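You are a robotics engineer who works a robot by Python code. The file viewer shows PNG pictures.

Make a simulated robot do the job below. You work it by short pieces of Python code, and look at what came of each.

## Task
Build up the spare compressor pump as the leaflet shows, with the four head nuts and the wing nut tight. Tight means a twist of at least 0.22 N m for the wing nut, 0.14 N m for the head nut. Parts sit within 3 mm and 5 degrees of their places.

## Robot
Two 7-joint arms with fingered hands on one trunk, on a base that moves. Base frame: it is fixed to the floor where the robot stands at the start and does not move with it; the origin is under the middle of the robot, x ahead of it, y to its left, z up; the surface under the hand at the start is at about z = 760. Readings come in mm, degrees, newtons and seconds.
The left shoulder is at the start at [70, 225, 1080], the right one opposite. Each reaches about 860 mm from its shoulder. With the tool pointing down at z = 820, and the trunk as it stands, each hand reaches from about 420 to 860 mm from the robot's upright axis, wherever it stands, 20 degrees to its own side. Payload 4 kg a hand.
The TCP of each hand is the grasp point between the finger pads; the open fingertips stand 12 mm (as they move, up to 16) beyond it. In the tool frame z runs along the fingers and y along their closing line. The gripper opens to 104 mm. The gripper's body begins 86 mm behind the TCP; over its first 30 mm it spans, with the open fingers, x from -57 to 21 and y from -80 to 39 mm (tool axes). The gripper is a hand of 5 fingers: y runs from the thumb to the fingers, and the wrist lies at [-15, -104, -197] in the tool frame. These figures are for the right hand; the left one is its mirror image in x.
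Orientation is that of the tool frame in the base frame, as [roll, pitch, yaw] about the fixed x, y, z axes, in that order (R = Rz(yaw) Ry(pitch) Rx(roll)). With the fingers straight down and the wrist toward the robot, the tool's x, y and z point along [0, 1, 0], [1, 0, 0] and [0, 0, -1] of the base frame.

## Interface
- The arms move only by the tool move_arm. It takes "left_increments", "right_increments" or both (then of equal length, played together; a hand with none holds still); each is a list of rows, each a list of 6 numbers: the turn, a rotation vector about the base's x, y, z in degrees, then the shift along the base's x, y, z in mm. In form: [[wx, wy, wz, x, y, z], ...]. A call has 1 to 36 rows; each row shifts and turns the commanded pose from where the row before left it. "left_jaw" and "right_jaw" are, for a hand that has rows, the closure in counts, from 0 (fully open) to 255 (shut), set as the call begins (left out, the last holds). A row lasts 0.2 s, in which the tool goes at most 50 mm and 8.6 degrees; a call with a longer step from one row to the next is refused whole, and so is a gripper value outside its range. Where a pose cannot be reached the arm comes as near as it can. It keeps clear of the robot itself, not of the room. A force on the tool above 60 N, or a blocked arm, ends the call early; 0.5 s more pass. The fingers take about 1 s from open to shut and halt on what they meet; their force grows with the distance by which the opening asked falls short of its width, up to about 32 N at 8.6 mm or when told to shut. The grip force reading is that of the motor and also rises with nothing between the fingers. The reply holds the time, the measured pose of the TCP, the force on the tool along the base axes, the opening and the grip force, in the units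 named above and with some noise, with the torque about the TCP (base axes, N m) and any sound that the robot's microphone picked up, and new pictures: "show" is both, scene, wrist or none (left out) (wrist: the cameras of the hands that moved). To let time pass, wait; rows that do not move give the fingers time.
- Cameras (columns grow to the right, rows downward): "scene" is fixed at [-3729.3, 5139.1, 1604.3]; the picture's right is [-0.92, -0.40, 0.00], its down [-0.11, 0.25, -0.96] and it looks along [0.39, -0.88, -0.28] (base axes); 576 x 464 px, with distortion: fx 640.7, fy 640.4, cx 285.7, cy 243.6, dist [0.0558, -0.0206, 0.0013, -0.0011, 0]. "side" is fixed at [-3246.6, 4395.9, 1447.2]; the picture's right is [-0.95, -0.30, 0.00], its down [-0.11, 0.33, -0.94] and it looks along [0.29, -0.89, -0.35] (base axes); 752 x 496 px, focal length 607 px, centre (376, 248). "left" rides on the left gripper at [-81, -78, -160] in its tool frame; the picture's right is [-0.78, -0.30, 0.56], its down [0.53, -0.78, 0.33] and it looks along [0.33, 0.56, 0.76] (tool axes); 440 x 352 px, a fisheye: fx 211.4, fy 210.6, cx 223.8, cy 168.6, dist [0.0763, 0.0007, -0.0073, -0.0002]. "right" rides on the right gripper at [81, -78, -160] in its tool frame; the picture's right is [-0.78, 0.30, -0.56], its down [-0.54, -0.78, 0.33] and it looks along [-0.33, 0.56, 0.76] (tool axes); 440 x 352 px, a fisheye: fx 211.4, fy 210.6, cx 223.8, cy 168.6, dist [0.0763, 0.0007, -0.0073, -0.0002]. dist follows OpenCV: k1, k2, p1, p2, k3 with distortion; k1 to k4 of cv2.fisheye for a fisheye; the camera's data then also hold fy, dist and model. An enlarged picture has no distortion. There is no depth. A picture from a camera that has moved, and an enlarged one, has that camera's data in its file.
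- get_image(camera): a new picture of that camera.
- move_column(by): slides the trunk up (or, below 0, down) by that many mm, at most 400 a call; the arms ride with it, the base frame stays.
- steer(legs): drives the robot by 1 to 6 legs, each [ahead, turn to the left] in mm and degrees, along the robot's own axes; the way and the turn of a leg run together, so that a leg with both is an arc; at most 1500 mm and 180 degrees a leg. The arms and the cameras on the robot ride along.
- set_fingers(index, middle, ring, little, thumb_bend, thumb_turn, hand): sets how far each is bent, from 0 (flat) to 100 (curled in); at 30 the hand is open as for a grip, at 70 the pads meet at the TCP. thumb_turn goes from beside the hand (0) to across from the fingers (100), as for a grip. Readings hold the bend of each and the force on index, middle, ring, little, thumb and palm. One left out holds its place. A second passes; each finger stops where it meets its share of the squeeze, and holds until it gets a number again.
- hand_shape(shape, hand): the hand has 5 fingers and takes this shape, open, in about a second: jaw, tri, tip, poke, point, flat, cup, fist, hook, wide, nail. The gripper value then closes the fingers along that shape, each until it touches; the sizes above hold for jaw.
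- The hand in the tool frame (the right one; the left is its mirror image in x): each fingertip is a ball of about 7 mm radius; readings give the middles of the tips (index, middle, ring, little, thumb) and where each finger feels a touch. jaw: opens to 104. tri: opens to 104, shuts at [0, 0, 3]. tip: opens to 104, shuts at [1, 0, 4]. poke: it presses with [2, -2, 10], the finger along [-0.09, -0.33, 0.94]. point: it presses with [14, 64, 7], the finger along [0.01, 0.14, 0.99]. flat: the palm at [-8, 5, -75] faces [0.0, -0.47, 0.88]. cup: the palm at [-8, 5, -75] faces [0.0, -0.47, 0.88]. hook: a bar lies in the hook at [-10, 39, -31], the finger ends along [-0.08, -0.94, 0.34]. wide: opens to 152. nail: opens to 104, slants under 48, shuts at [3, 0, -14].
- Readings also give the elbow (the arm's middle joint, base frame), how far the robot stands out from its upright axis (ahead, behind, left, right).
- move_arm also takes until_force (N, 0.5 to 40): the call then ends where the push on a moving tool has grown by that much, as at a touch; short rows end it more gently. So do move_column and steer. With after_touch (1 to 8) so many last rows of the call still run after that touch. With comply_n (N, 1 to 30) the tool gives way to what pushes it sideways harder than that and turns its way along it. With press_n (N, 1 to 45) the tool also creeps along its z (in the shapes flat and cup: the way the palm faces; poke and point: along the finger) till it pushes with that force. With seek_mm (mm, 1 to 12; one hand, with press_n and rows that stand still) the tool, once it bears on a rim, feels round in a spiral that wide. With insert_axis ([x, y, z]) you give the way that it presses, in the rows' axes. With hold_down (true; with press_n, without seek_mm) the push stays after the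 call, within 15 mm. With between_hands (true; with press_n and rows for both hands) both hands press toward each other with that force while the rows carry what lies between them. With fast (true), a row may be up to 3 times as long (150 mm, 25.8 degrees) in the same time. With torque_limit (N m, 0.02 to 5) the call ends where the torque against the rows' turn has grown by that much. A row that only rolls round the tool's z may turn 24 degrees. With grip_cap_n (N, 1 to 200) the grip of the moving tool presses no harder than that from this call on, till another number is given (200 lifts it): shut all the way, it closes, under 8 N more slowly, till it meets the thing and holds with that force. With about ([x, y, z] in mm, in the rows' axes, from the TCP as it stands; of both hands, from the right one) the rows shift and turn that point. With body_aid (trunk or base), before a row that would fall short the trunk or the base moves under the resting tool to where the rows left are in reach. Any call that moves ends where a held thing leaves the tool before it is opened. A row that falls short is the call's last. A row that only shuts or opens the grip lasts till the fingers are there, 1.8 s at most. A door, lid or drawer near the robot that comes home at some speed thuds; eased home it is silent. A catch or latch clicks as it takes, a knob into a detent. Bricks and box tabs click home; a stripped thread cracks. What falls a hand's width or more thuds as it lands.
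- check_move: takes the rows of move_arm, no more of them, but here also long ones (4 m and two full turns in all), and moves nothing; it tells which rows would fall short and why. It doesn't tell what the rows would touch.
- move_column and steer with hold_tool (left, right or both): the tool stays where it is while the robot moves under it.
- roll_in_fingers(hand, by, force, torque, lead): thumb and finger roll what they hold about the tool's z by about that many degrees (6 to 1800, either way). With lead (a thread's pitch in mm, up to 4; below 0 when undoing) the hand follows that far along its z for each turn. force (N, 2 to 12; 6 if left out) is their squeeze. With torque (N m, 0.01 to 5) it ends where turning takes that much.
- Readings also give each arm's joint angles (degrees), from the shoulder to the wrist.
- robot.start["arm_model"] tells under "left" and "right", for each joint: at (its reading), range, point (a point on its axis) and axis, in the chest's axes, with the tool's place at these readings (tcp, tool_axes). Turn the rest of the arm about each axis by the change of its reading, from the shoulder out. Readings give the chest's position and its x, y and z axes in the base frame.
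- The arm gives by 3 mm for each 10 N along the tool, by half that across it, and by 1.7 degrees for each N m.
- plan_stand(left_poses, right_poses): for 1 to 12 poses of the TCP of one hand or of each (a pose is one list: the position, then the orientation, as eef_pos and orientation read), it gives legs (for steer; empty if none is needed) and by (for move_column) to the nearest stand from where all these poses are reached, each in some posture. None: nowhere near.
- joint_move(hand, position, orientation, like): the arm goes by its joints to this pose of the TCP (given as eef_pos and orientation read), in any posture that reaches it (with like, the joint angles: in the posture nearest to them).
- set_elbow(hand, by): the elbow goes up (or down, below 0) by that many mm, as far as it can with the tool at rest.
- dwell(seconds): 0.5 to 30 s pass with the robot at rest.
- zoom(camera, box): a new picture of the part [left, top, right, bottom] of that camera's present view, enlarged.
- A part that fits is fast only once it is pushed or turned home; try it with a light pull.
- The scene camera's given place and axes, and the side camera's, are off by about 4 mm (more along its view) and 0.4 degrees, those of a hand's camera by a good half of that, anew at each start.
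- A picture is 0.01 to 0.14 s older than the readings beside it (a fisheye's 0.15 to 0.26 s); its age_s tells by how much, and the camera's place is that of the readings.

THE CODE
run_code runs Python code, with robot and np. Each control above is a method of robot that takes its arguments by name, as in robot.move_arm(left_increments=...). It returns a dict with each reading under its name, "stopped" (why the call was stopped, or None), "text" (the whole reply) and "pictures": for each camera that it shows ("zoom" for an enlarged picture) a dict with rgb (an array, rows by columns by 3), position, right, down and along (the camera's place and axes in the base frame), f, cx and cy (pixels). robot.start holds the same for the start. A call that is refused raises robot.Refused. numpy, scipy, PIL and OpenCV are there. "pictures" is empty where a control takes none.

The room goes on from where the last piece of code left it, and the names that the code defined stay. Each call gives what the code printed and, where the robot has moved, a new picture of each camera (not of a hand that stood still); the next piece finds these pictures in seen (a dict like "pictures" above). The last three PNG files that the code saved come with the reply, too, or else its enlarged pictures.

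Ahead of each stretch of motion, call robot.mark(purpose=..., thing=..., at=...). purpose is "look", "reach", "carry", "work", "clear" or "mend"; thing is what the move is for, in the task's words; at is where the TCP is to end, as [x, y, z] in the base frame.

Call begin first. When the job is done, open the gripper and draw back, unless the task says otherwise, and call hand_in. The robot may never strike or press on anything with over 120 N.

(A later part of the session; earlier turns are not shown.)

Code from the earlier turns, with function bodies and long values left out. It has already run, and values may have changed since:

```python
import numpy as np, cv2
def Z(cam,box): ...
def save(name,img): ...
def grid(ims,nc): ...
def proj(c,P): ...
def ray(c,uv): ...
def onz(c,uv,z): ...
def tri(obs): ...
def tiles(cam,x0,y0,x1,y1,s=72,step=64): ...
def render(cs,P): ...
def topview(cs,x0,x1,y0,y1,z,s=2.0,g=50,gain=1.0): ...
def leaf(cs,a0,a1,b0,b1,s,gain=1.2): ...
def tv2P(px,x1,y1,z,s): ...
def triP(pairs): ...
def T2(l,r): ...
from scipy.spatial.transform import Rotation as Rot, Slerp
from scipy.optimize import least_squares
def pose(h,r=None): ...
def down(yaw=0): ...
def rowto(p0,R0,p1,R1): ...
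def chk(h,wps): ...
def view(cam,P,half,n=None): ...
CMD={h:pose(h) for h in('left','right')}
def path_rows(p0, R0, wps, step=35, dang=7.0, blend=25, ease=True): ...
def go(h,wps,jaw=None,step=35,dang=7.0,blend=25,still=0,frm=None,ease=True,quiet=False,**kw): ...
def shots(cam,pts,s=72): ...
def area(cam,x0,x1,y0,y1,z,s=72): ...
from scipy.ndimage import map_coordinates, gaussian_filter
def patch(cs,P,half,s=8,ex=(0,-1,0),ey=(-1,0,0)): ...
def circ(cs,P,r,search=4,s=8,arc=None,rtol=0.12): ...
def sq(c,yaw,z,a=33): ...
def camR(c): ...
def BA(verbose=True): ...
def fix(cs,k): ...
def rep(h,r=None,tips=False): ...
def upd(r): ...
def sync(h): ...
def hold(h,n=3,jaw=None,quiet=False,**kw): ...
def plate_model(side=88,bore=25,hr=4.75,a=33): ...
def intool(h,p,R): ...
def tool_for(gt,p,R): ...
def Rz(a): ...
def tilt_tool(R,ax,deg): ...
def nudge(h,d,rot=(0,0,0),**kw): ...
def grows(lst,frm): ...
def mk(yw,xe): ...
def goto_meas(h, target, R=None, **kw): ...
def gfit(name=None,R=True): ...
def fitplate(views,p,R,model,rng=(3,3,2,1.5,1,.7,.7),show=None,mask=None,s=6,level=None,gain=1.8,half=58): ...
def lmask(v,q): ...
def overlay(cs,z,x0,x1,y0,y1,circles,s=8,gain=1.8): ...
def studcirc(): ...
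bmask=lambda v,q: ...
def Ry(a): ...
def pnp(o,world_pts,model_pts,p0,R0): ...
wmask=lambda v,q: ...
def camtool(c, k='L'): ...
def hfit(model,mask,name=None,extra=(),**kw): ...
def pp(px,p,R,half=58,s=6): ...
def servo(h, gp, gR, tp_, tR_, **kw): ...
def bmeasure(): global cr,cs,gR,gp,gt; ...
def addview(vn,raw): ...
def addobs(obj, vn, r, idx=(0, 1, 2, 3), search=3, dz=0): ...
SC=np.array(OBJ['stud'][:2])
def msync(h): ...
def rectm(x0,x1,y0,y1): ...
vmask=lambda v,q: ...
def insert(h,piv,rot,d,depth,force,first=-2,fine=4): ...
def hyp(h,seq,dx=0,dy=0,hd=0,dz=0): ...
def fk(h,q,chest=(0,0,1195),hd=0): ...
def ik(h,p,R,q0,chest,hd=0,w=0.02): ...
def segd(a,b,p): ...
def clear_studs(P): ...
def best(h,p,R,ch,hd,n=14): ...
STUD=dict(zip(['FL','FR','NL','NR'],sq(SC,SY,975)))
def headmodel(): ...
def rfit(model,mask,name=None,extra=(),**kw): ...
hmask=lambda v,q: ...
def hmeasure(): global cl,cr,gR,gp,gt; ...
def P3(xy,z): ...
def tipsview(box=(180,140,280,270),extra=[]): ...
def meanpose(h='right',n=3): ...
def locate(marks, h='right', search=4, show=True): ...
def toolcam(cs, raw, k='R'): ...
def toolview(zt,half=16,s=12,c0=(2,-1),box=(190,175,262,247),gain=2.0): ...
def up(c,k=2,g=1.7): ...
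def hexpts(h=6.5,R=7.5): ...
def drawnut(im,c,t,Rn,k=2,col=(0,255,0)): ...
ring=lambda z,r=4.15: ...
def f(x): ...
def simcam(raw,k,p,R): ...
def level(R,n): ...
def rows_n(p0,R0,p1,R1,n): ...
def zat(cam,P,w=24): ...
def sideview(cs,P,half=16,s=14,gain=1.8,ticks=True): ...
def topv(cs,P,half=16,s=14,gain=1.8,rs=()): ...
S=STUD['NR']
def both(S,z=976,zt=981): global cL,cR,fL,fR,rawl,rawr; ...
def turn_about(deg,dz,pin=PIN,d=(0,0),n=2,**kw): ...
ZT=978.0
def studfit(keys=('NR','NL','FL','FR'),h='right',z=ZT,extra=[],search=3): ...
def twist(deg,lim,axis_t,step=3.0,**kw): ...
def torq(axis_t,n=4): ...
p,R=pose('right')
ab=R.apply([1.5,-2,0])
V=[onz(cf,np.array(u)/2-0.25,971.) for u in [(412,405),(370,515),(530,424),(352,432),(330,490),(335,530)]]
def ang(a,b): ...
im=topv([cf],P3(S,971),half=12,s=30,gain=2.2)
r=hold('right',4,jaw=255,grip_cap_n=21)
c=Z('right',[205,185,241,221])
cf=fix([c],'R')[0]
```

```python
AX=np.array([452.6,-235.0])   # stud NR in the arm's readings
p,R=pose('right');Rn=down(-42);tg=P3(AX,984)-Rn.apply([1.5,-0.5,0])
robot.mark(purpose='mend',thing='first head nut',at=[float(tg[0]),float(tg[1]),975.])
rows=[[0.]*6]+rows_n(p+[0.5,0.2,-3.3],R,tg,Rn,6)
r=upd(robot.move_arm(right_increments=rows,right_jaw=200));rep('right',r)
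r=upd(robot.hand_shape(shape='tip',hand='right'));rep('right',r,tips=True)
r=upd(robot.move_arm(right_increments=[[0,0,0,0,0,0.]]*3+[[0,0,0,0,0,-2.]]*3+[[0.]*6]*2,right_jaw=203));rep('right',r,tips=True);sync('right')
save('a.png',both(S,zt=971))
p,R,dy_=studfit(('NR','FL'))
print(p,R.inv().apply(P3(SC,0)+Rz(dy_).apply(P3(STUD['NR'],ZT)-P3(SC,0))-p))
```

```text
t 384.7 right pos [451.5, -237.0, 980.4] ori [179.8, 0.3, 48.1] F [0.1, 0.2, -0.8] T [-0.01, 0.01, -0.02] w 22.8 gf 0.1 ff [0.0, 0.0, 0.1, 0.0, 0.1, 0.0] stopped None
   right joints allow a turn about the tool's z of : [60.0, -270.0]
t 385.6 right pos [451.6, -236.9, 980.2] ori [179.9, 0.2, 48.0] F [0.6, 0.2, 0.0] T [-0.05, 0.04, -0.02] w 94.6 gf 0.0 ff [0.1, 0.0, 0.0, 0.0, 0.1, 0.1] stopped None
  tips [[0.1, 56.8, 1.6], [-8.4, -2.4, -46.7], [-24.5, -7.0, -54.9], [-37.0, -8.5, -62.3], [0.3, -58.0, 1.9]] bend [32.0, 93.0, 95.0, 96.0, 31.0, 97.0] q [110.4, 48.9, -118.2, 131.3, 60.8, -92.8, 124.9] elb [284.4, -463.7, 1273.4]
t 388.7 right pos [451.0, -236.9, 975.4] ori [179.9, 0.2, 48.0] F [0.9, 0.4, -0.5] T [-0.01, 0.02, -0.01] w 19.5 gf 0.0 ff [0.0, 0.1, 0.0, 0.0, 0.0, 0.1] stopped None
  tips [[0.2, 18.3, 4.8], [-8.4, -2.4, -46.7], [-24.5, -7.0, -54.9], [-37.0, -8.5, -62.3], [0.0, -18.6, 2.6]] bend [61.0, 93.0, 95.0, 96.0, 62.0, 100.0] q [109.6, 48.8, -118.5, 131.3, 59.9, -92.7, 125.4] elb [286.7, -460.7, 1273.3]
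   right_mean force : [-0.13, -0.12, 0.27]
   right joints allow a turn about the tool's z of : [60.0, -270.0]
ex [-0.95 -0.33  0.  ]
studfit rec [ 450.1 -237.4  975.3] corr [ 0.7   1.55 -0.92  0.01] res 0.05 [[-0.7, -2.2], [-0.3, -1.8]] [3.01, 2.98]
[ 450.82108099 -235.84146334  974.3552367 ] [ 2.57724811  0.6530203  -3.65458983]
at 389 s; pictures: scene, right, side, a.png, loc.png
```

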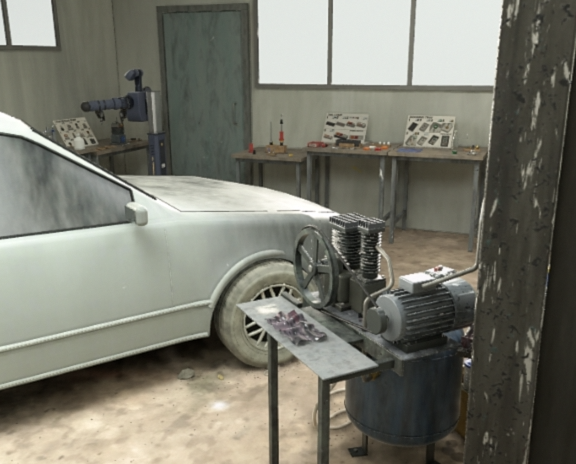

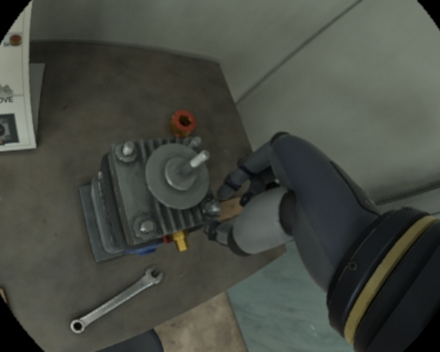

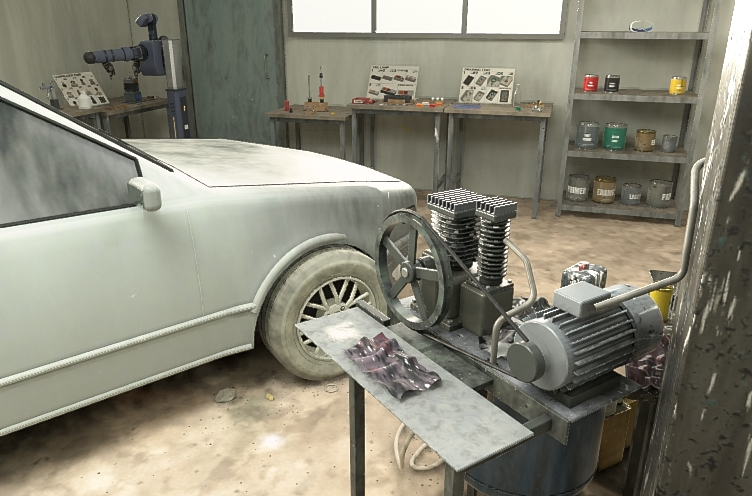

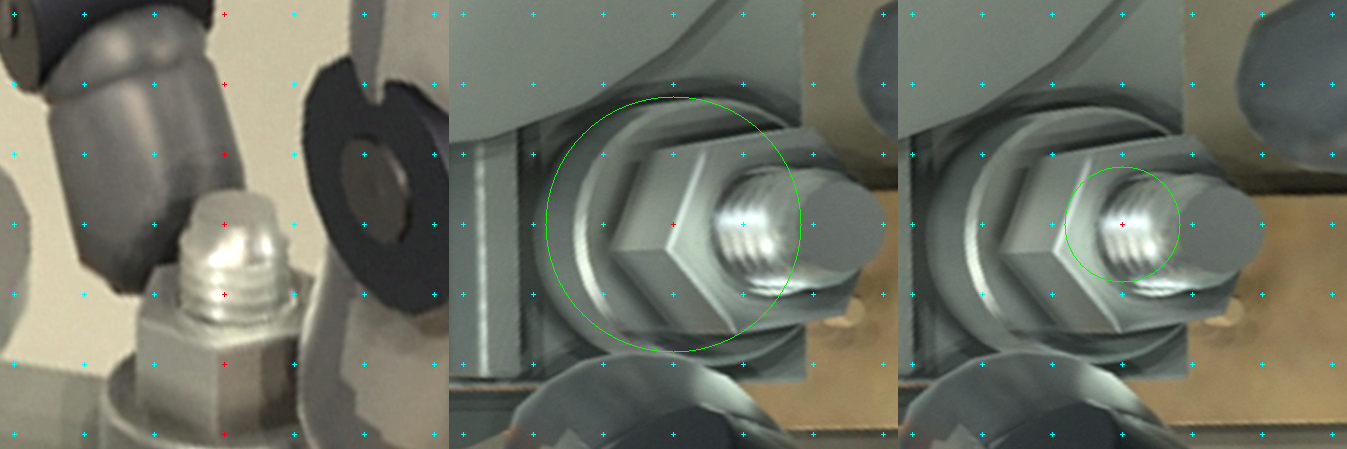

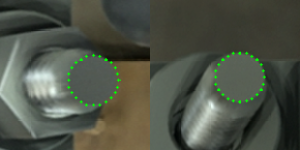

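```python
robot.mark(purpose='work',thing='first head nut',at=[452.8,-235.8,974.8])
r=upd(robot.move_arm(right_increments=[[0,0,0,1.8,1.05,-0.6]]))
r=hold('right',4,jaw=255,grip_cap_n=27)
if min(r['right_finger forces'][0],r['right_finger forces'][4])>15 and r['right_grip_width']>6:
    r=twist(33,0.25,(0.6,0))
    torq((0.6,0),3)
c=Z('right',[200,188,236,224]);cf=fix([c],'R')[0]
save('a.png',topv([cf],P3(S,971),half=12,s=30,gain=2.2))
```

```text
t 391.2 right pos [454.3, -236.6, 981.0] ori [179.3, 0.0, 47.8] F [-0.4, -3.1, 13.0] T [-0.06, -0.05, -0.05] w 0.0 gf 27.1 ff [18.0, 0.0, 0.0, 0.0, 25.1, 0.0] stopped None
  tips [[1.1, 4.2, 4.0], [-8.5, -3.2, -49.8], [-24.4, -8.3, -59.7], [-36.9, -8.1, -65.1], [0.5, -11.0, 2.2]] bend [67.0, 94.0, 98.0, 99.0, 67.0, 100.0] q [110.0, 48.7, -118.1, 130.8, 60.2, -92.9, 125.1] elb [288.0, -463.9, 1272.1]
   right_mean force : [-0.11, -1.9, 7.34]
   right_touch : [[2.0, 0.7, 4.6], None, None, None, [-0.5, -6.2, 3.7]]
   right joints allow a turn about the tool's z of : [60.0, -270.0]
at 391 s; pictures: scene, right, side, a.png
```

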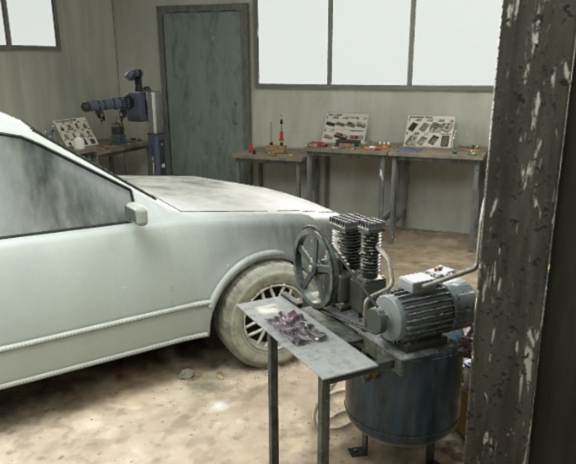

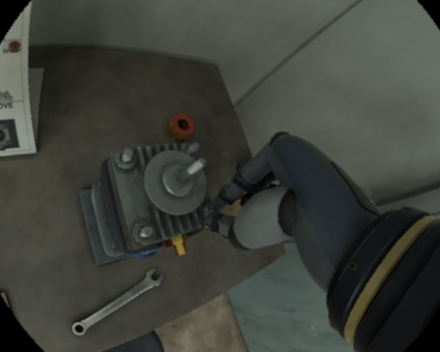

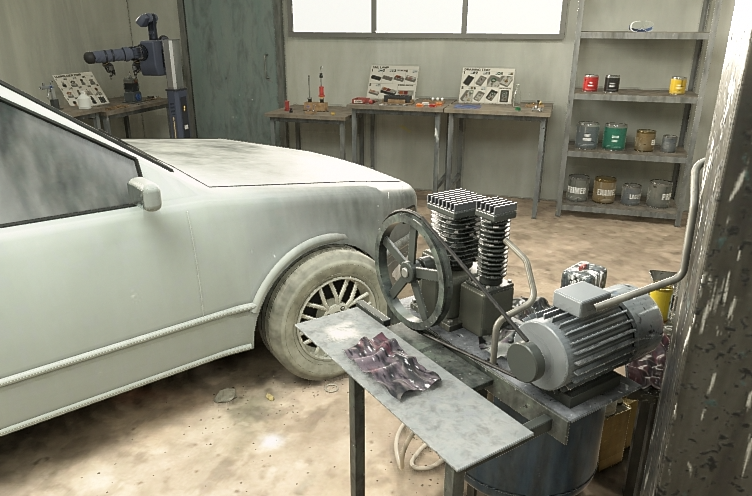

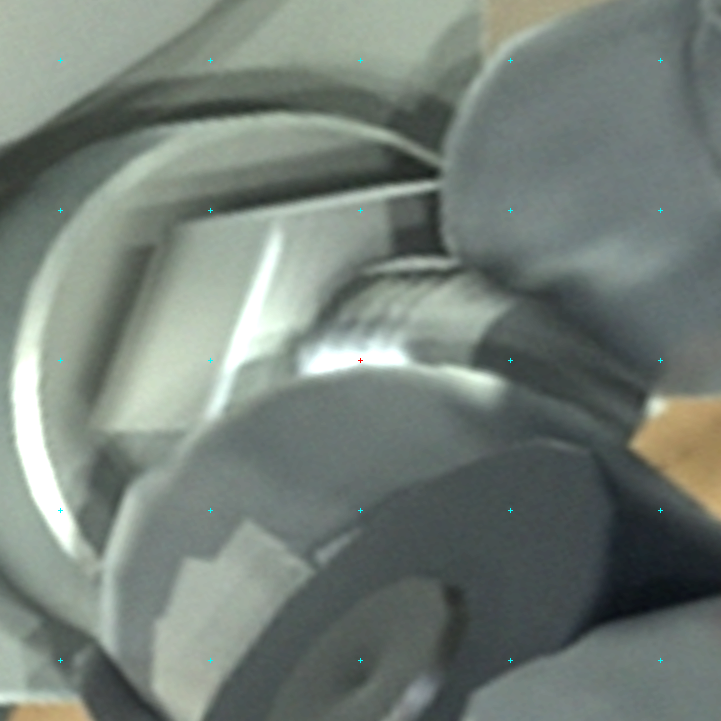

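```python
robot.mark(purpose='mend',thing='first head nut',at=[451.,-236.5,958.])
r=hold('right',2,jaw=190,quiet=True)
r=upd(robot.hand_shape(shape='nail',hand='right'));rep('right',r)
p,R=pose('right')
tg=P3(AX,958.0)-down(-42).apply([2.2,-1.0,0]);print(tg)
rows=[[0.]*6]*3+rows_n(p,R,tg,down(-42),4)+[[0.]*6]*2
r=upd(robot.move_arm(right_increments=rows,right_jaw=205,grip_cap_n=200));rep('right',r,tips=True);sync('right')
save('a.png',both(S,zt=971))
p,R,dy_=studfit(('NR','FL'))
print(p,R.inv().apply(P3(SC,0)+Rz(dy_).apply(P3(STUD['NR'],ZT)-P3(SC,0))-p))
```

```text
t 394.8 right pos [455.6, -236.7, 985.1] ori [179.2, -0.2, 47.8] F [0.0, 1.0, 0.3] T [-0.03, -0.02, 0.01] w 91.0 gf 0.2 ff [0.0, 0.0, 0.0, 0.0, 0.1, 0.0] stopped None
[ 451.87105749 -237.30404922  958.        ]
t 398.6 right pos [449.4, -235.9, 950.5] ori [-179.7, 0.0, 48.3] F [-3.3, -1.9, 9.3] T [-0.01, -0.14, -0.02] w 21.0 gf 0.1 ff [0.0, 0.0, 0.1, 0.0, 0.0, 0.1] stopped None
  tips [[2.6, 16.6, -14.4], [-6.9, -4.0, -47.1], [-24.7, -6.7, -55.0], [-35.5, -8.1, -62.5], [2.6, -18.5, -14.5]] bend [72.0, 93.0, 95.0, 96.0, 50.0, 100.0] q [105.6, 48.7, -119.3, 130.9, 55.9, -91.5, 126.9] elb [291.6, -462.2, 1256.4]
   right_mean force : [-3.6, -1.54, 11.53]
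   right joints allow a turn about the tool's z of : [60.0, -270.0]
ex [-0.94 -0.33  0.  ]
studfit rec [ 447.7 -237.4  950.4] corr [ 1.28  1.57 -0.21 -0.06] res 0.01 [[-1.3, -1.7], [-1.1, -1.7]] [2.98, 2.99]
[ 448.979678   -235.79524084  950.23300603] [  3.74592826   1.90184363 -27.77936655]
at 399 s; pictures: scene, right, side, a.png, loc.png
```

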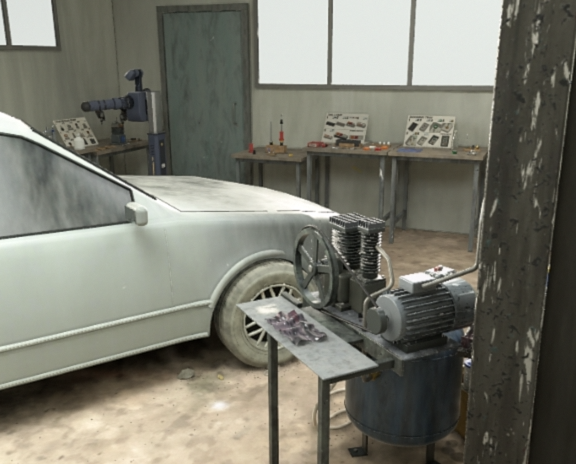

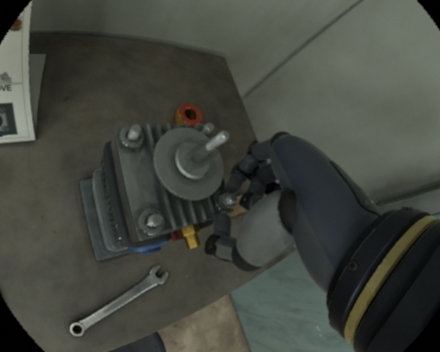

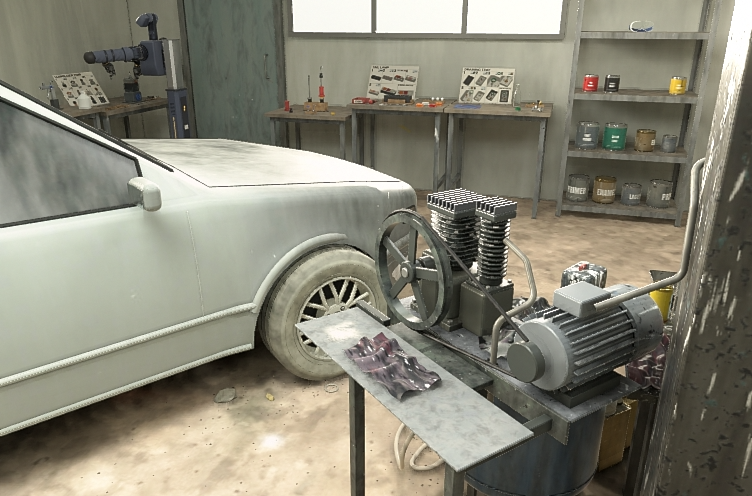

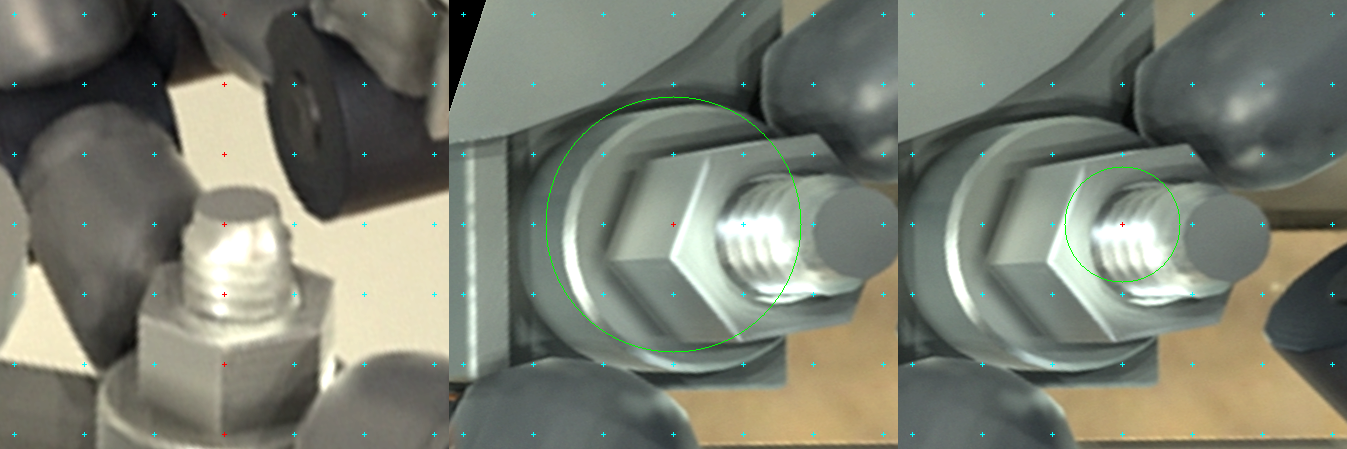

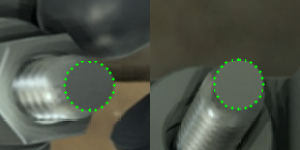

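```python
rows=[[0,0,0,0.5,-0.2,6.],[0,0,0,2.2,-0.8,4.8]]+[[0.]*6]*2
r=upd(robot.move_arm(right_increments=rows));rep('right',r,tips=True);sync('right')
save('a.png',both(S,zt=971))
p,R,dy_=studfit(('NR','FL'))
print(p,R.inv().apply(P3(SC,0)+Rz(dy_).apply(P3(STUD['NR'],ZT)-P3(SC,0))-p))
```

```text
t 399.9 right pos [453.5, -236.7, 959.5] ori [-179.5, 0.3, 48.3] F [0.1, -0.7, -0.5] T [0.02, 0.0, 0.02] w 19.6 gf 0.0 ff [0.1, 0.1, 0.1, 0.0, 0.0, 0.0] stopped None
  tips [[2.8, 18.5, -13.3], [-9.1, -3.3, -46.8], [-24.7, -6.7, -55.0], [-35.5, -8.1, -62.5], [2.2, -18.0, -14.7]] bend [72.0, 93.0, 95.0, 96.0, 50.0, 100.0] q [106.5, 48.9, -118.4, 130.3, 57.5, -91.7, 125.3] elb [292.4, -462.4, 1258.8]
   right_mean force : [0.43, 0.01, -0.03]
   right joints allow a turn about the tool's z of : [60.0, -270.0]
ex [-0.95 -0.33  0.  ]
studfit rec [ 452.4 -237.8  959.4] corr [ 0.43  1.69  2.73 -3.28] res 0.16 [[-2.3, 2.3], [0.1, -2.8]] [2.9, 3.01]
[ 452.83765833 -236.13292346  962.17312538] [  1.61713805  -3.86640151 -15.79310176]
at 400 s; pictures: scene, right, side, a.png, loc.png
```

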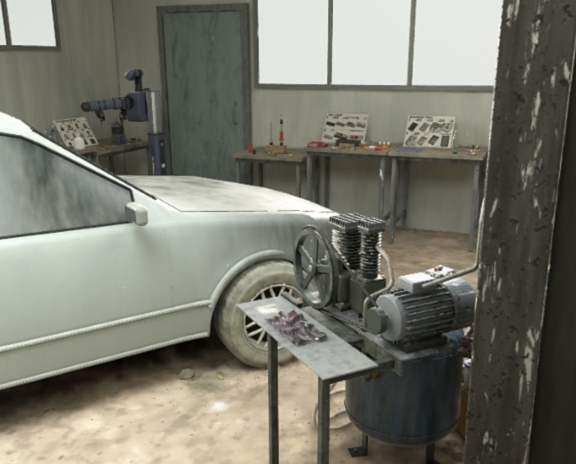

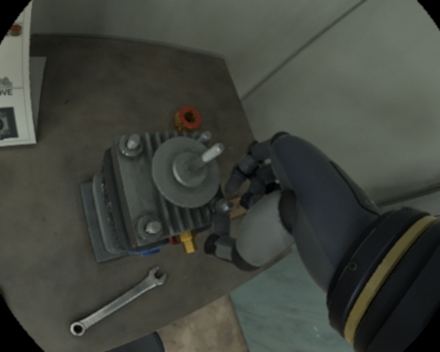

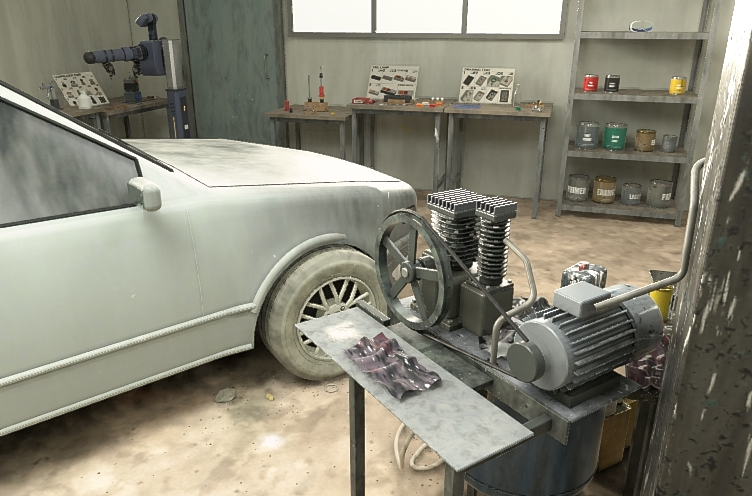

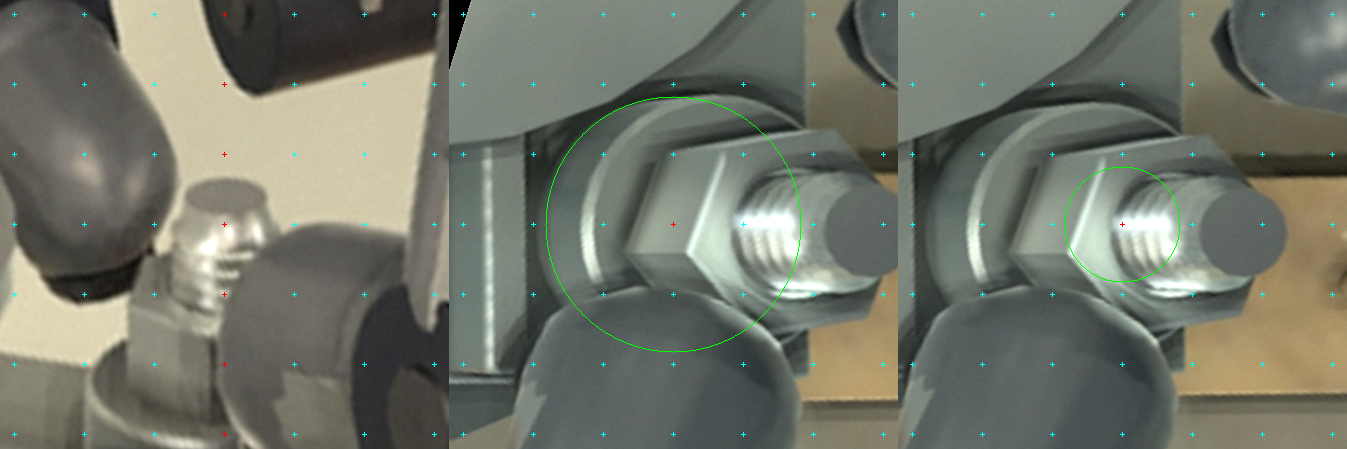

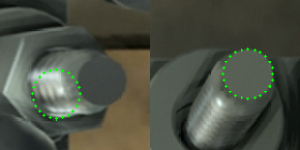

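```python
robot.mark(purpose='work',thing='first head nut',at=[452.,-237.,958.])
r=upd(robot.move_arm(right_increments=[[0,0,0,-0.6,-1.4,-1.2]]))
r=hold('right',2,jaw=255,grip_cap_n=200)
r=hold('right',3,press_n=8)
if r['right_grip_width']>2:
    r=twist(30,0.26,(2.3,-3.5),press_n=10)
    torq((2.3,-1.0),3)
c=Z('right',[205,185,241,221]);cf=fix([c],'R')[0]
save('a.png',topv([cf],P3(S,971),half=12,s=30,gain=2.2))
```

```text
t 402.2 right pos [451.4, -239.4, 962.3] ori [-179.8, -0.1, 48.2] F [-0.6, -4.2, 12.6] T [0.07, -0.04, -0.04] w 3.7 gf 32.1 ff [0.0, 0.1, 0.1, 0.1, 29.9, 0.0] stopped None
  tips [[4.0, 8.8, -12.6], [-7.4, -0.1, -51.7], [-24.8, -8.1, -63.3], [-37.4, -6.0, -67.9], [1.9, -11.9, -16.0]] bend [75.0, 96.0, 100.0, 100.0, 50.0, 100.0] q [106.9, 49.8, -118.2, 130.7, 57.3, -91.9, 124.9] elb [286.7, -466.8, 1256.6]
   right_mean force : [-0.77, -1.59, 6.45]
   right_touch : [None, None, None, None, [4.9, -7.1, -9.2]]
   right joints allow a turn about the tool's z of : [60.0, -270.0]
t 403.3 right pos [450.7, -240.7, 963.9] ori [-179.6, 0.1, 48.2] F [-1.4, -3.8, 8.9] T [0.09, -0.02, -0.03] w 0.6 gf 32.3 ff [29.9, 0.0, 0.0, 0.0, 28.6, 0.0] stopped None
  tips [[5.0, 5.0, -15.1], [-8.0, 1.2, -55.2], [-25.3, -4.8, -65.1], [-38.4, -5.6, -69.8], [2.6, -10.6, -14.5]] bend [76.0, 98.0, 100.0, 100.0, 100.0, 100.0] q [107.0, 49.9, -118.1, 130.7, 57.7, -91.9, 124.7] elb [286.7, -466.8, 1256.6]
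   right_mean force : [-1.61, -3.47, 9.12]
   right_touch : [[6.7, 0.8, -10.6], None, None, None, [5.0, -6.3, -7.6]]
   right joints allow a turn about the tool's z of : [60.0, -270.0]
at 403 s; pictures: scene, right, side, a.png
```

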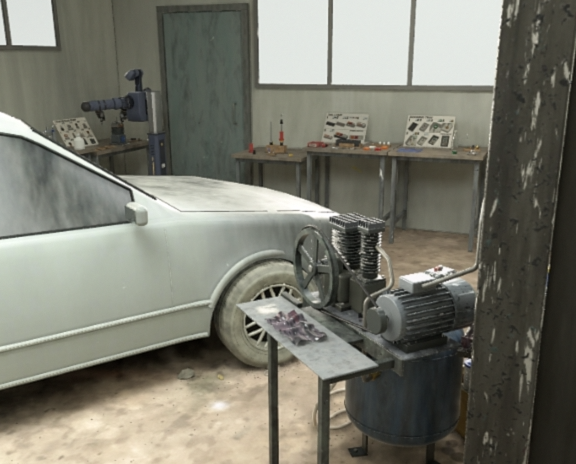

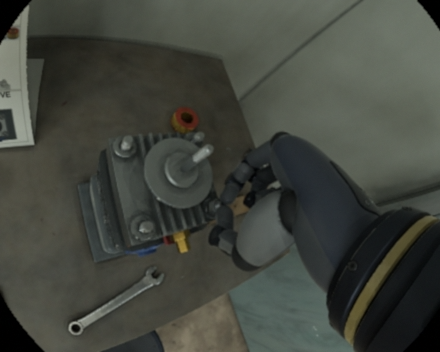

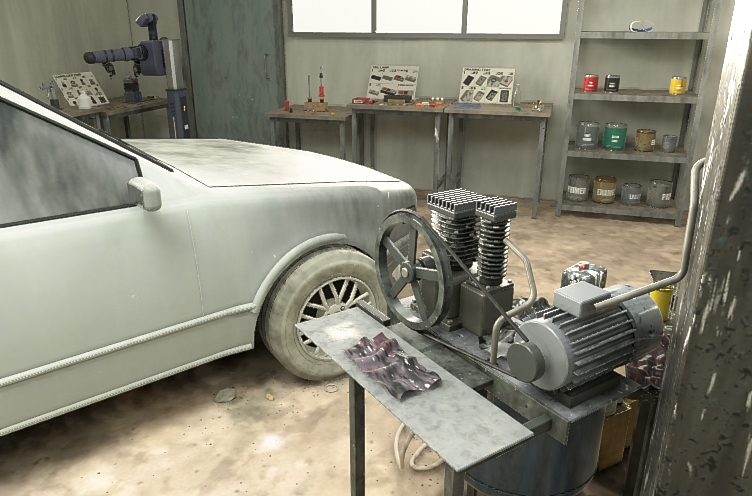

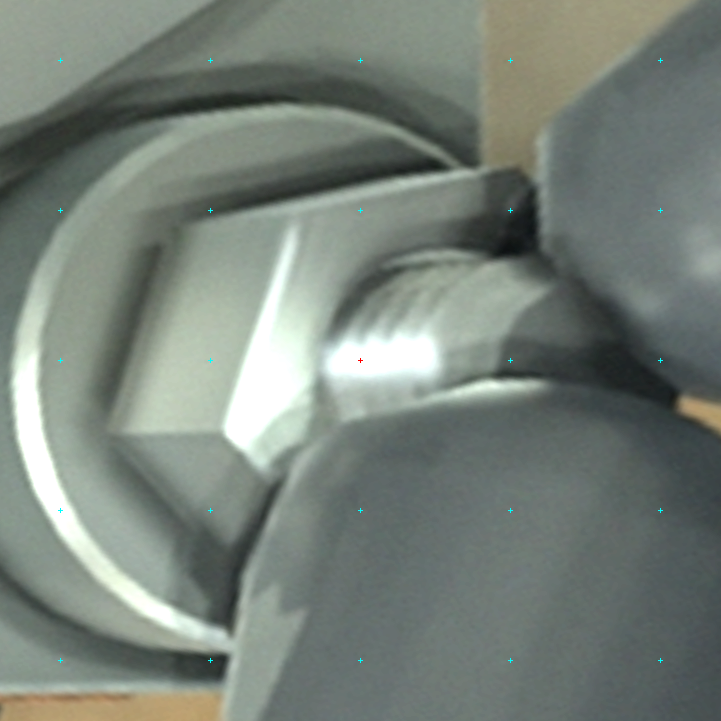

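```python
r=hold('right',5,jaw=205)
def tipcirc(cc,P,search=3.5,r=2.97):
    # flat stud tip: an even disc with an edge round it
    s=8;half=int(np.ceil(r+search+2));im,t=patch(cc,P,half,s);g=np.log(im.astype(float).mean(2)+10)
    gs=gaussian_filter(g,1.0);gy,gx=np.gradient(gs);gm=np.hypot(gx,gy)
    Y,X=np.mgrid[-30:31,-30:31];D=np.hypot(X,Y)/s
    kin=(D<r-0.5).astype(np.float32);kin/=kin.sum();kr=(np.abs(D-r)<0.2).astype(np.float32);kr/=kr.sum()
    sc=cv2.filter2D(np.sqrt(gm).astype(np.float32),-1,kr)-2.0*cv2.filter2D(np.sqrt(gm).astype(np.float32),-1,kin)
    m=int(search*s);c0=half*s;sub=sc[c0-m:c0+m+1,c0-m:c0+m+1];i,j=np.unravel_index(sub.argmax(),sub.shape)
    Q=np.array(P,float)+[-(i-m)/s,-(j-m)/s,0]
    return circ(cc,Q,r,search=0.4,rtol=0.05)
def studfit(keys=('NR','NL','FL','FR'),h='right',z=ZT,search=3.5,target=None):
    k=h[0].upper();raw=robot.get_image(camera=h)['pictures'][h];p,R=camtool(raw,k);ob=[];ims=[]
    for n in keys:
        P=P3(STUD[n],z)
        cc=fix(area(h,P[0]-9,P[0]+9,P[1]-9,P[1]+9,P[2]),k)
        Q,rr,v=tipcirc(cc,P,search);ims.append(v);ob.append((P,Q,cc[0]['position'],rr))
    c=P3(SC,0)
    def f(x):
        return np.concatenate([np.cross(c+Rz(x[3]).apply(P-c)-o-x[:3],(Q-o)/np.linalg.norm(Q-o)) for P,Q,o,rr in ob]+[[x[2]*0.1,x[3]*0.1]])
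    s=least_squares(f,np.zeros(4))
    print('studfit rec',p.round(1),'corr',s.x.round(2),'res',np.abs(s.fun).max().round(2),[(Q-P)[:2].round(1).tolist() for P,Q,o,rr in ob])
    save('loc.png',grid(ims,len(ims)))
    p=p+s.x[:3];st=None
    if target:
        st=R.inv().apply(c+Rz(s.x[3]).apply(P3(STUD[target],z)-c)-p);print(' true TCP',p.round(1),'stud tip in tool',st.round(2))
    return p,R,st
p,R,st=studfit(('NR','NL','FL'),target='NR')
save('a.png',both(S,zt=971))
```

```text
t 406.1 right pos [451.6, -240.0, 964.7] ori [-179.6, 0.1, 48.2] F [1.0, 0.4, -0.6] T [0.03, 0.03, -0.01] w 21.3 gf 0.0 ff [0.0, 0.1, 0.0, 0.0, 0.1, 0.0] stopped None
  tips [[2.2, 17.2, -14.0], [-9.1, -4.5, -47.0], [-25.7, -6.5, -55.6], [-35.9, -8.0, -62.3], [3.1, -17.8, -14.8]] bend [72.0, 93.0, 95.0, 96.0, 50.0, 100.0] q [107.1, 50.1, -118.0, 130.9, 57.8, -92.0, 124.6] elb [288.2, -468.7, 1259.7]
   right_mean force : [0.05, 0.06, 0.19]
   right joints allow a turn about the tool's z of : [60.0, -270.0]
studfit rec [ 450.9 -241.2  962.9] corr [1.08 1.37 0.54 0.11] res 0.13 [[-1.0, -0.9], [-1.3, -1.3], [-1.3, -1.3]]
 true TCP [ 452.  -239.8  963.4] stud tip in tool [  4.8   -2.91 -14.56]
ex [-0.95 -0.33  0.  ]
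at 406 s; pictures: scene, right, side, loc.png, a.png
```

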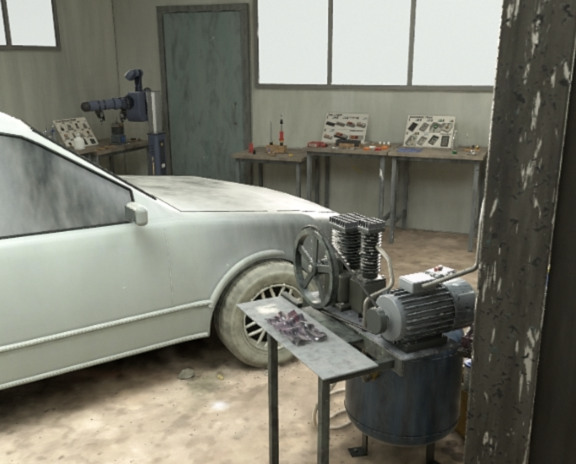

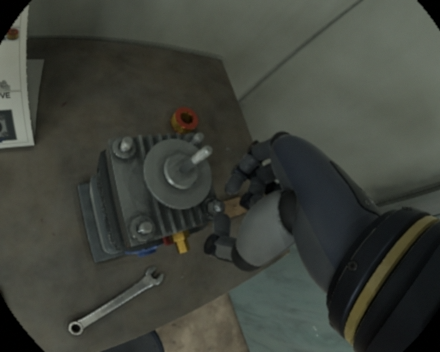

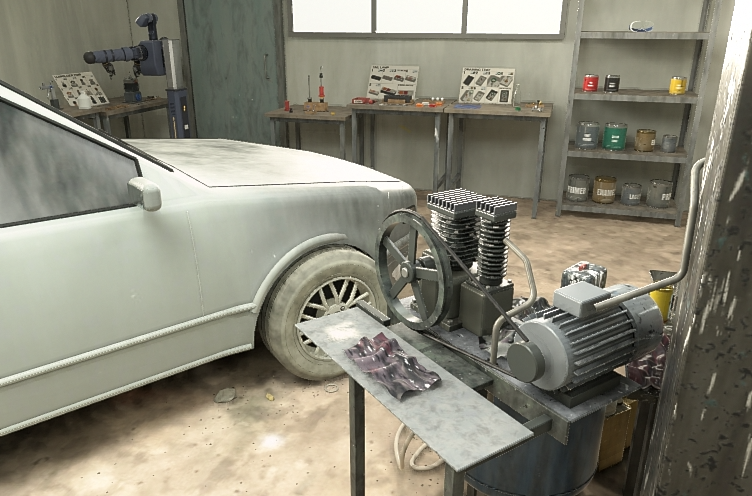

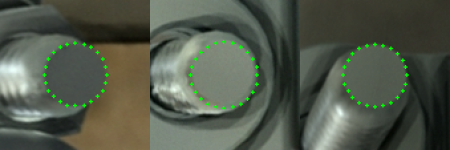

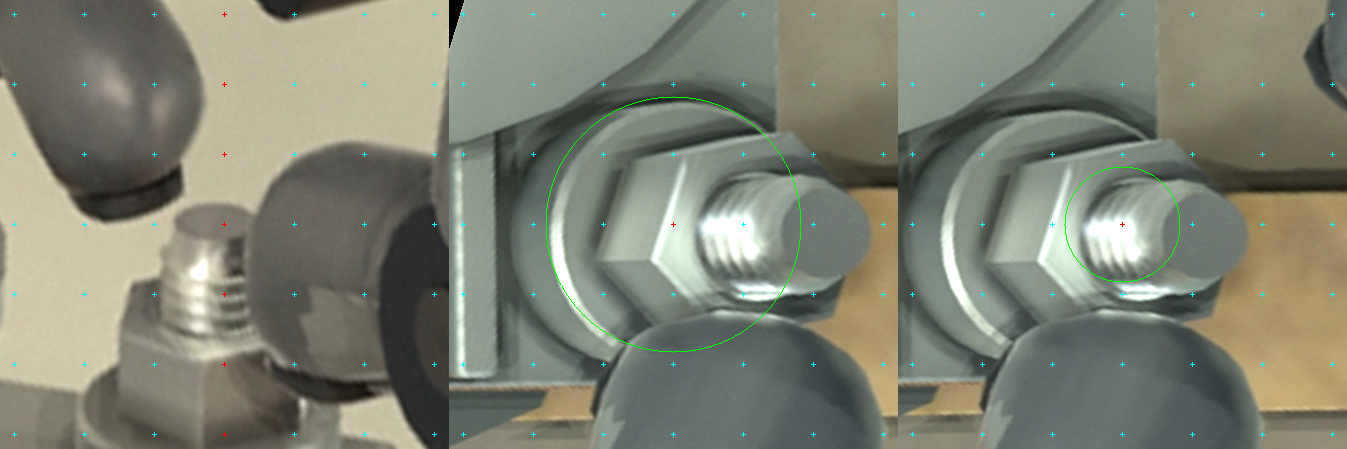

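```python
def goto_stud(p,R,st,psi,want,n=3,extra_still=2,**kw):
    # want: where the stud tip is to lie in the tool frame
    P=p+R.apply(st);Rn=down(psi);tg=P-Rn.apply(want)
    rows=rows_n(p,R,tg,Rn,n)+[[0.]*6]*extra_still
    r=upd(robot.move_arm(right_increments=rows,**kw));sync('right');rep('right',r);return r
r=goto_stud(p,R,st,-46,(2.5,-0.8,-20.8),until_force=4)
p,R,st=studfit(('NR','NL','FL'),target='NR')
save('a.png',both(S,zt=971))
```

```text
t 407.4 right pos [451.3, -235.0, 954.7] ori [-179.8, -0.1, 44.4] F [-1.7, 1.5, 6.0] T [0.11, 0.03, 0.04] w 20.8 gf 0.0 ff [0.0, 0.0, 0.1, 0.0, 1.0, 0.0] stopped None
   right_mean force : [-1.34, 1.03, 4.95]
   right_touch : [None, None, None, None, [5.0, -17.0, -9.0]]
   right joints allow a turn about the tool's z of : [50.0, -280.0]
studfit rec [ 451.1 -236.2  956.2] corr [ 0.92  1.44 -0.87 -0.07] res 0.09 [[-1.0, -2.0], [-0.9, -1.7], [-0.4, -1.8]]
 true TCP [ 452.  -234.8  955.3] stud tip in tool [  1.08   0.22 -22.7 ]
ex [-0.94 -0.33  0.  ]
at 407 s; pictures: scene, right, side, loc.png, a.png
```

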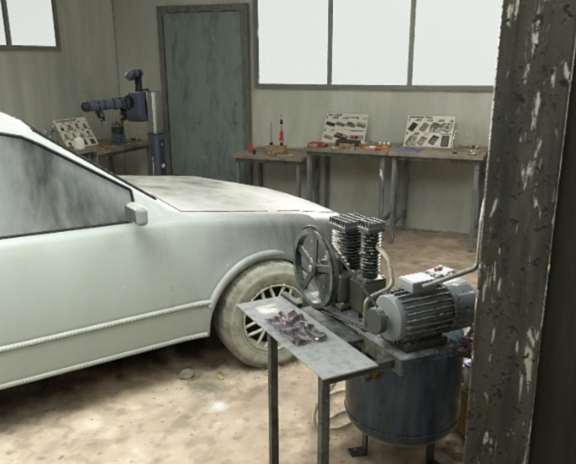

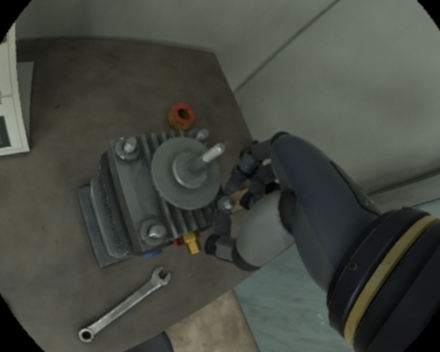

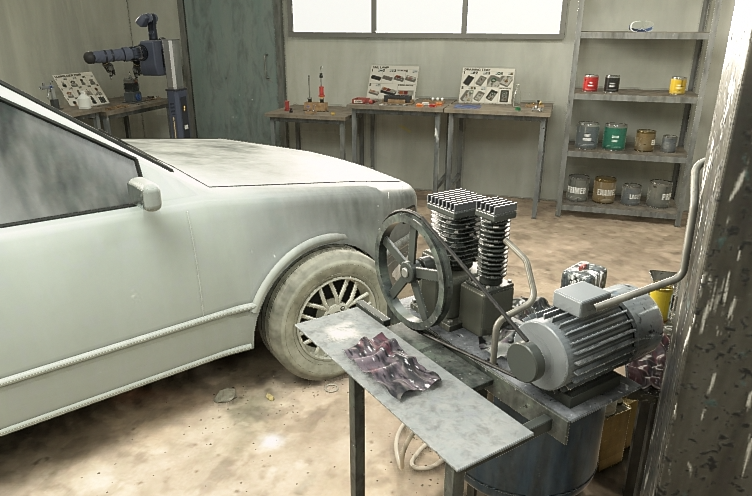

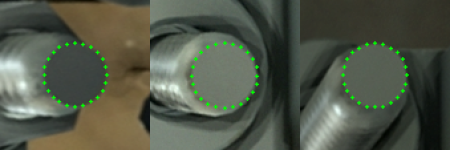

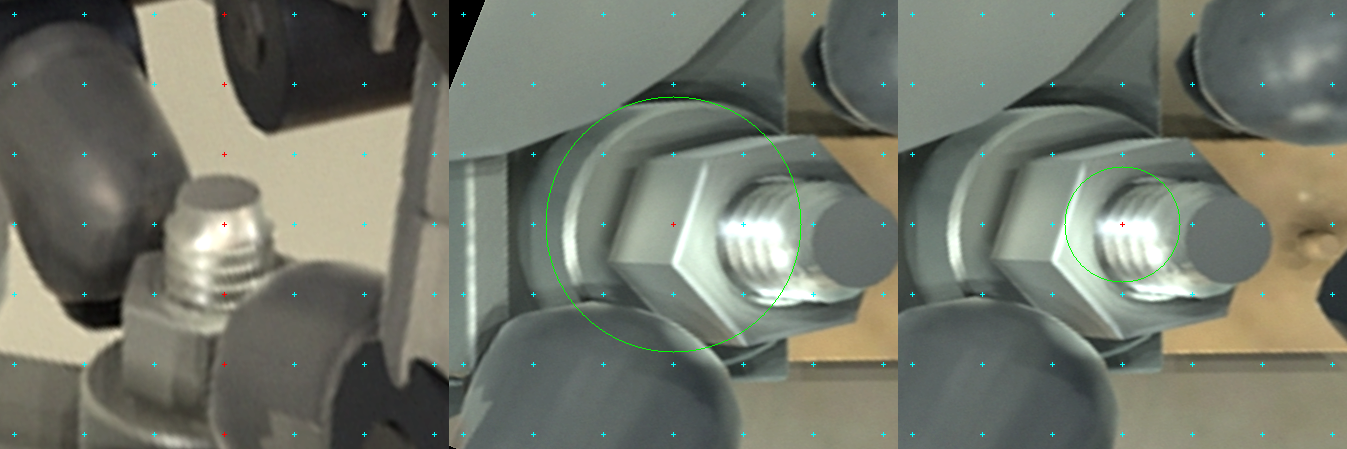

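```python
r=upd(robot.move_arm(right_increments=[[0,0,0,-0.4,-1.2,3.0],[0.]*6]));rep('right',r)
r=hold('right',4,jaw=255,grip_cap_n=7)
r=hold('right',3,press_n=8)
p,R,st=studfit(('NR','NL','FL'),target='NR')
save('a.png',both(S,zt=971))
```

```text
t 408.1 right pos [450.6, -237.0, 958.2] ori [-179.7, 0.3, 44.4] F [-0.4, 1.2, -0.8] T [0.0, -0.01, 0.0] w 21.2 gf 0.0 ff [0.0, 0.1, 0.0, 0.0, 0.0, 0.0] stopped None
   right joints allow a turn about the tool's z of : [50.0, -280.0]
t 409.8 right pos [452.8, -237.6, 963.1] ori [179.9, -0.1, 44.4] F [-2.2, -2.8, 13.9] T [0.01, 0.0, 0.01] w 5.8 gf 7.2 ff [0.1, 0.0, 0.0, 0.0, 0.0, 0.0] stopped None
  tips [[3.3, 8.8, -13.0], [-8.8, -2.1, -53.2], [-23.9, -8.2, -60.8], [-37.1, -7.8, -66.9], [2.2, -13.7, -15.5]] bend [75.0, 97.0, 99.0, 100.0, 50.0, 100.0] q [105.8, 48.1, -117.1, 129.8, 58.8, -94.4, 128.9] elb [295.7, -459.1, 1258.1]
   right_mean force : [0.11, -1.63, 3.18]
   right joints allow a turn about the tool's z of : [50.0, -280.0]
t 410.9 right pos [452.6, -236.8, 962.1] ori [179.9, -0.1, 44.4] F [0.9, -2.1, 9.1] T [0.03, -0.01, 0.0] w 5.6 gf 7.6 ff [0.1, 0.1, 0.0, 0.1, 9.1, 0.0] stopped None
  tips [[3.3, 8.8, -13.0], [-8.2, -0.4, -51.4], [-23.9, -7.4, -63.2], [-38.7, -6.4, -67.8], [3.6, -12.3, -17.1]] bend [75.0, 96.0, 100.0, 100.0, 50.0, 100.0] q [105.8, 48.2, -117.1, 129.8, 58.7, -94.4, 128.8] elb [295.7, -459.1, 1258.1]
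   right_mean force : [1.6, -2.39, 8.43]
   right_touch : [None, None, None, None, [1.6, -5.7, -11.8]]
   right joints allow a turn about the tool's z of : [50.0, -280.0]
studfit rec [ 451.6 -236.9  961. ] corr [ 2.22 -1.39 -4.71  0.52] res 1.19 [[-2.2, -4.1], [-1.7, 0.6], [-1.6, 0.6]]
 true TCP [ 453.8 -238.3  956.3] stud tip in tool [  2.36  -3.   -21.73]
ex [-0.95 -0.33  0.  ]
at 411 s; pictures: scene, right, side, loc.png, a.png
```

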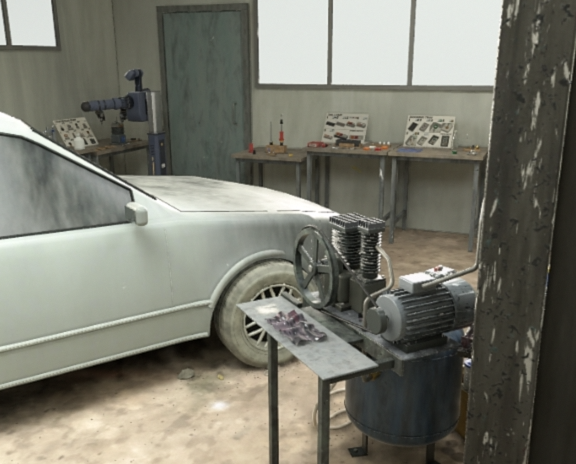

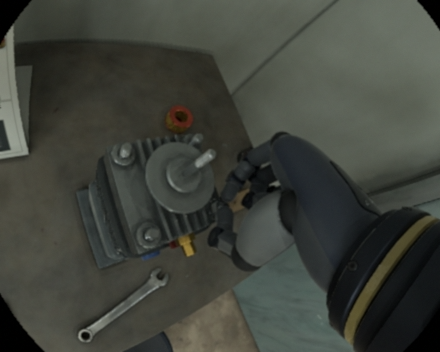

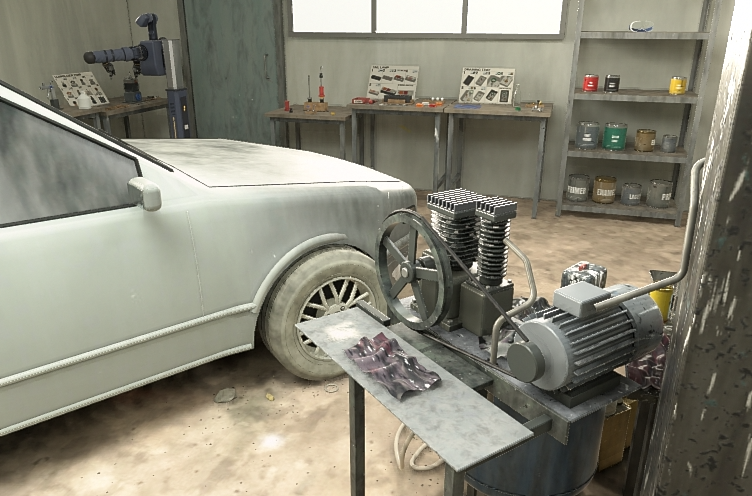

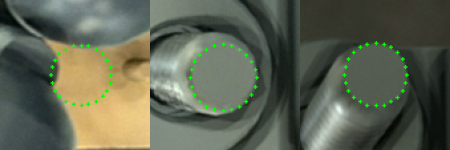

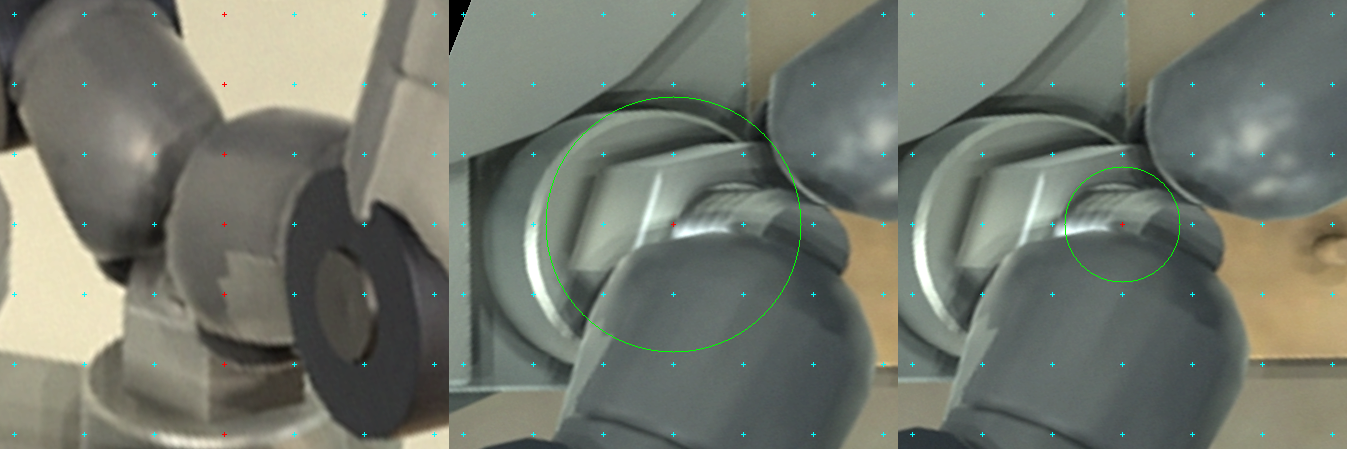

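```python
def Rlean(psi,a=-7): return down(psi)*Rot.from_euler('x',a,degrees=True)
NAILPT=np.array([2.6,-1.0,-7.2]);AX=np.array([452.7,-234.65])
pc=np.array([452.3,-236.5,959.4]);Rc=pose('right')[1]
Rn=Rlean(-48);tg=P3(AX,965.9)-Rn.apply(NAILPT);print(tg,Rn.apply([0,-1,0]))
robot.mark(purpose='mend',thing='first head nut',at=[float(x) for x in tg])
rows=[[0.]*6]*2+rows_n(pc,Rc,tg,Rn,3)+[[0.]*6]*2
r=upd(robot.move_arm(right_increments=rows,right_jaw=208,grip_cap_n=200));rep('right',r,tips=True);CMD['right']=(tg,Rn)
p,R,st=studfit(('NR','NL','FL'),target='NR')
print('nail point',p+R.apply(NAILPT))
save('a.png',both(S,zt=971))
```

```text
[ 452.01910132 -237.77942443  958.87553705] [-0.66414301  0.73760554 -0.12186934]
t 413.9 right pos [450.3, -238.4, 957.9] ori [173.3, 0.3, 41.9] F [-0.1, 1.1, 2.9] T [0.03, -0.01, 0.04] w 18.6 gf 0.1 ff [0.1, 0.0, 0.0, 0.0, 0.0, 0.0] stopped None
  tips [[2.5, 16.6, -13.2], [-7.7, -2.8, -47.4], [-24.5, -7.9, -54.4], [-37.2, -8.1, -61.4], [3.5, -18.4, -15.3]] bend [72.0, 93.0, 95.0, 96.0, 50.0, 100.0] q [104.0, 43.6, -118.6, 131.1, 55.0, -101.2, 136.5] elb [312.6, -437.7, 1258.2]
   right_mean force : [-0.8, 0.6, 2.73]
   right joints allow a turn about the tool's z of : [40.0, -290.0]
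studfit rec [ 450.2 -239.2  957.9] corr [-0.04  1.77  0.09  0.06] res 0.03 [[0.1, -1.7], [0.0, -1.8], [-0.1, -1.7]]
 true TCP [ 450.2 -237.4  958. ] stud tip in tool [  4.07   1.98 -19.97]
nail point [ 450.93676605 -234.30144045  964.9832468 ]
ex [-0.95 -0.33  0.  ]
at 414 s; pictures: scene, right, side, loc.png, a.png
```

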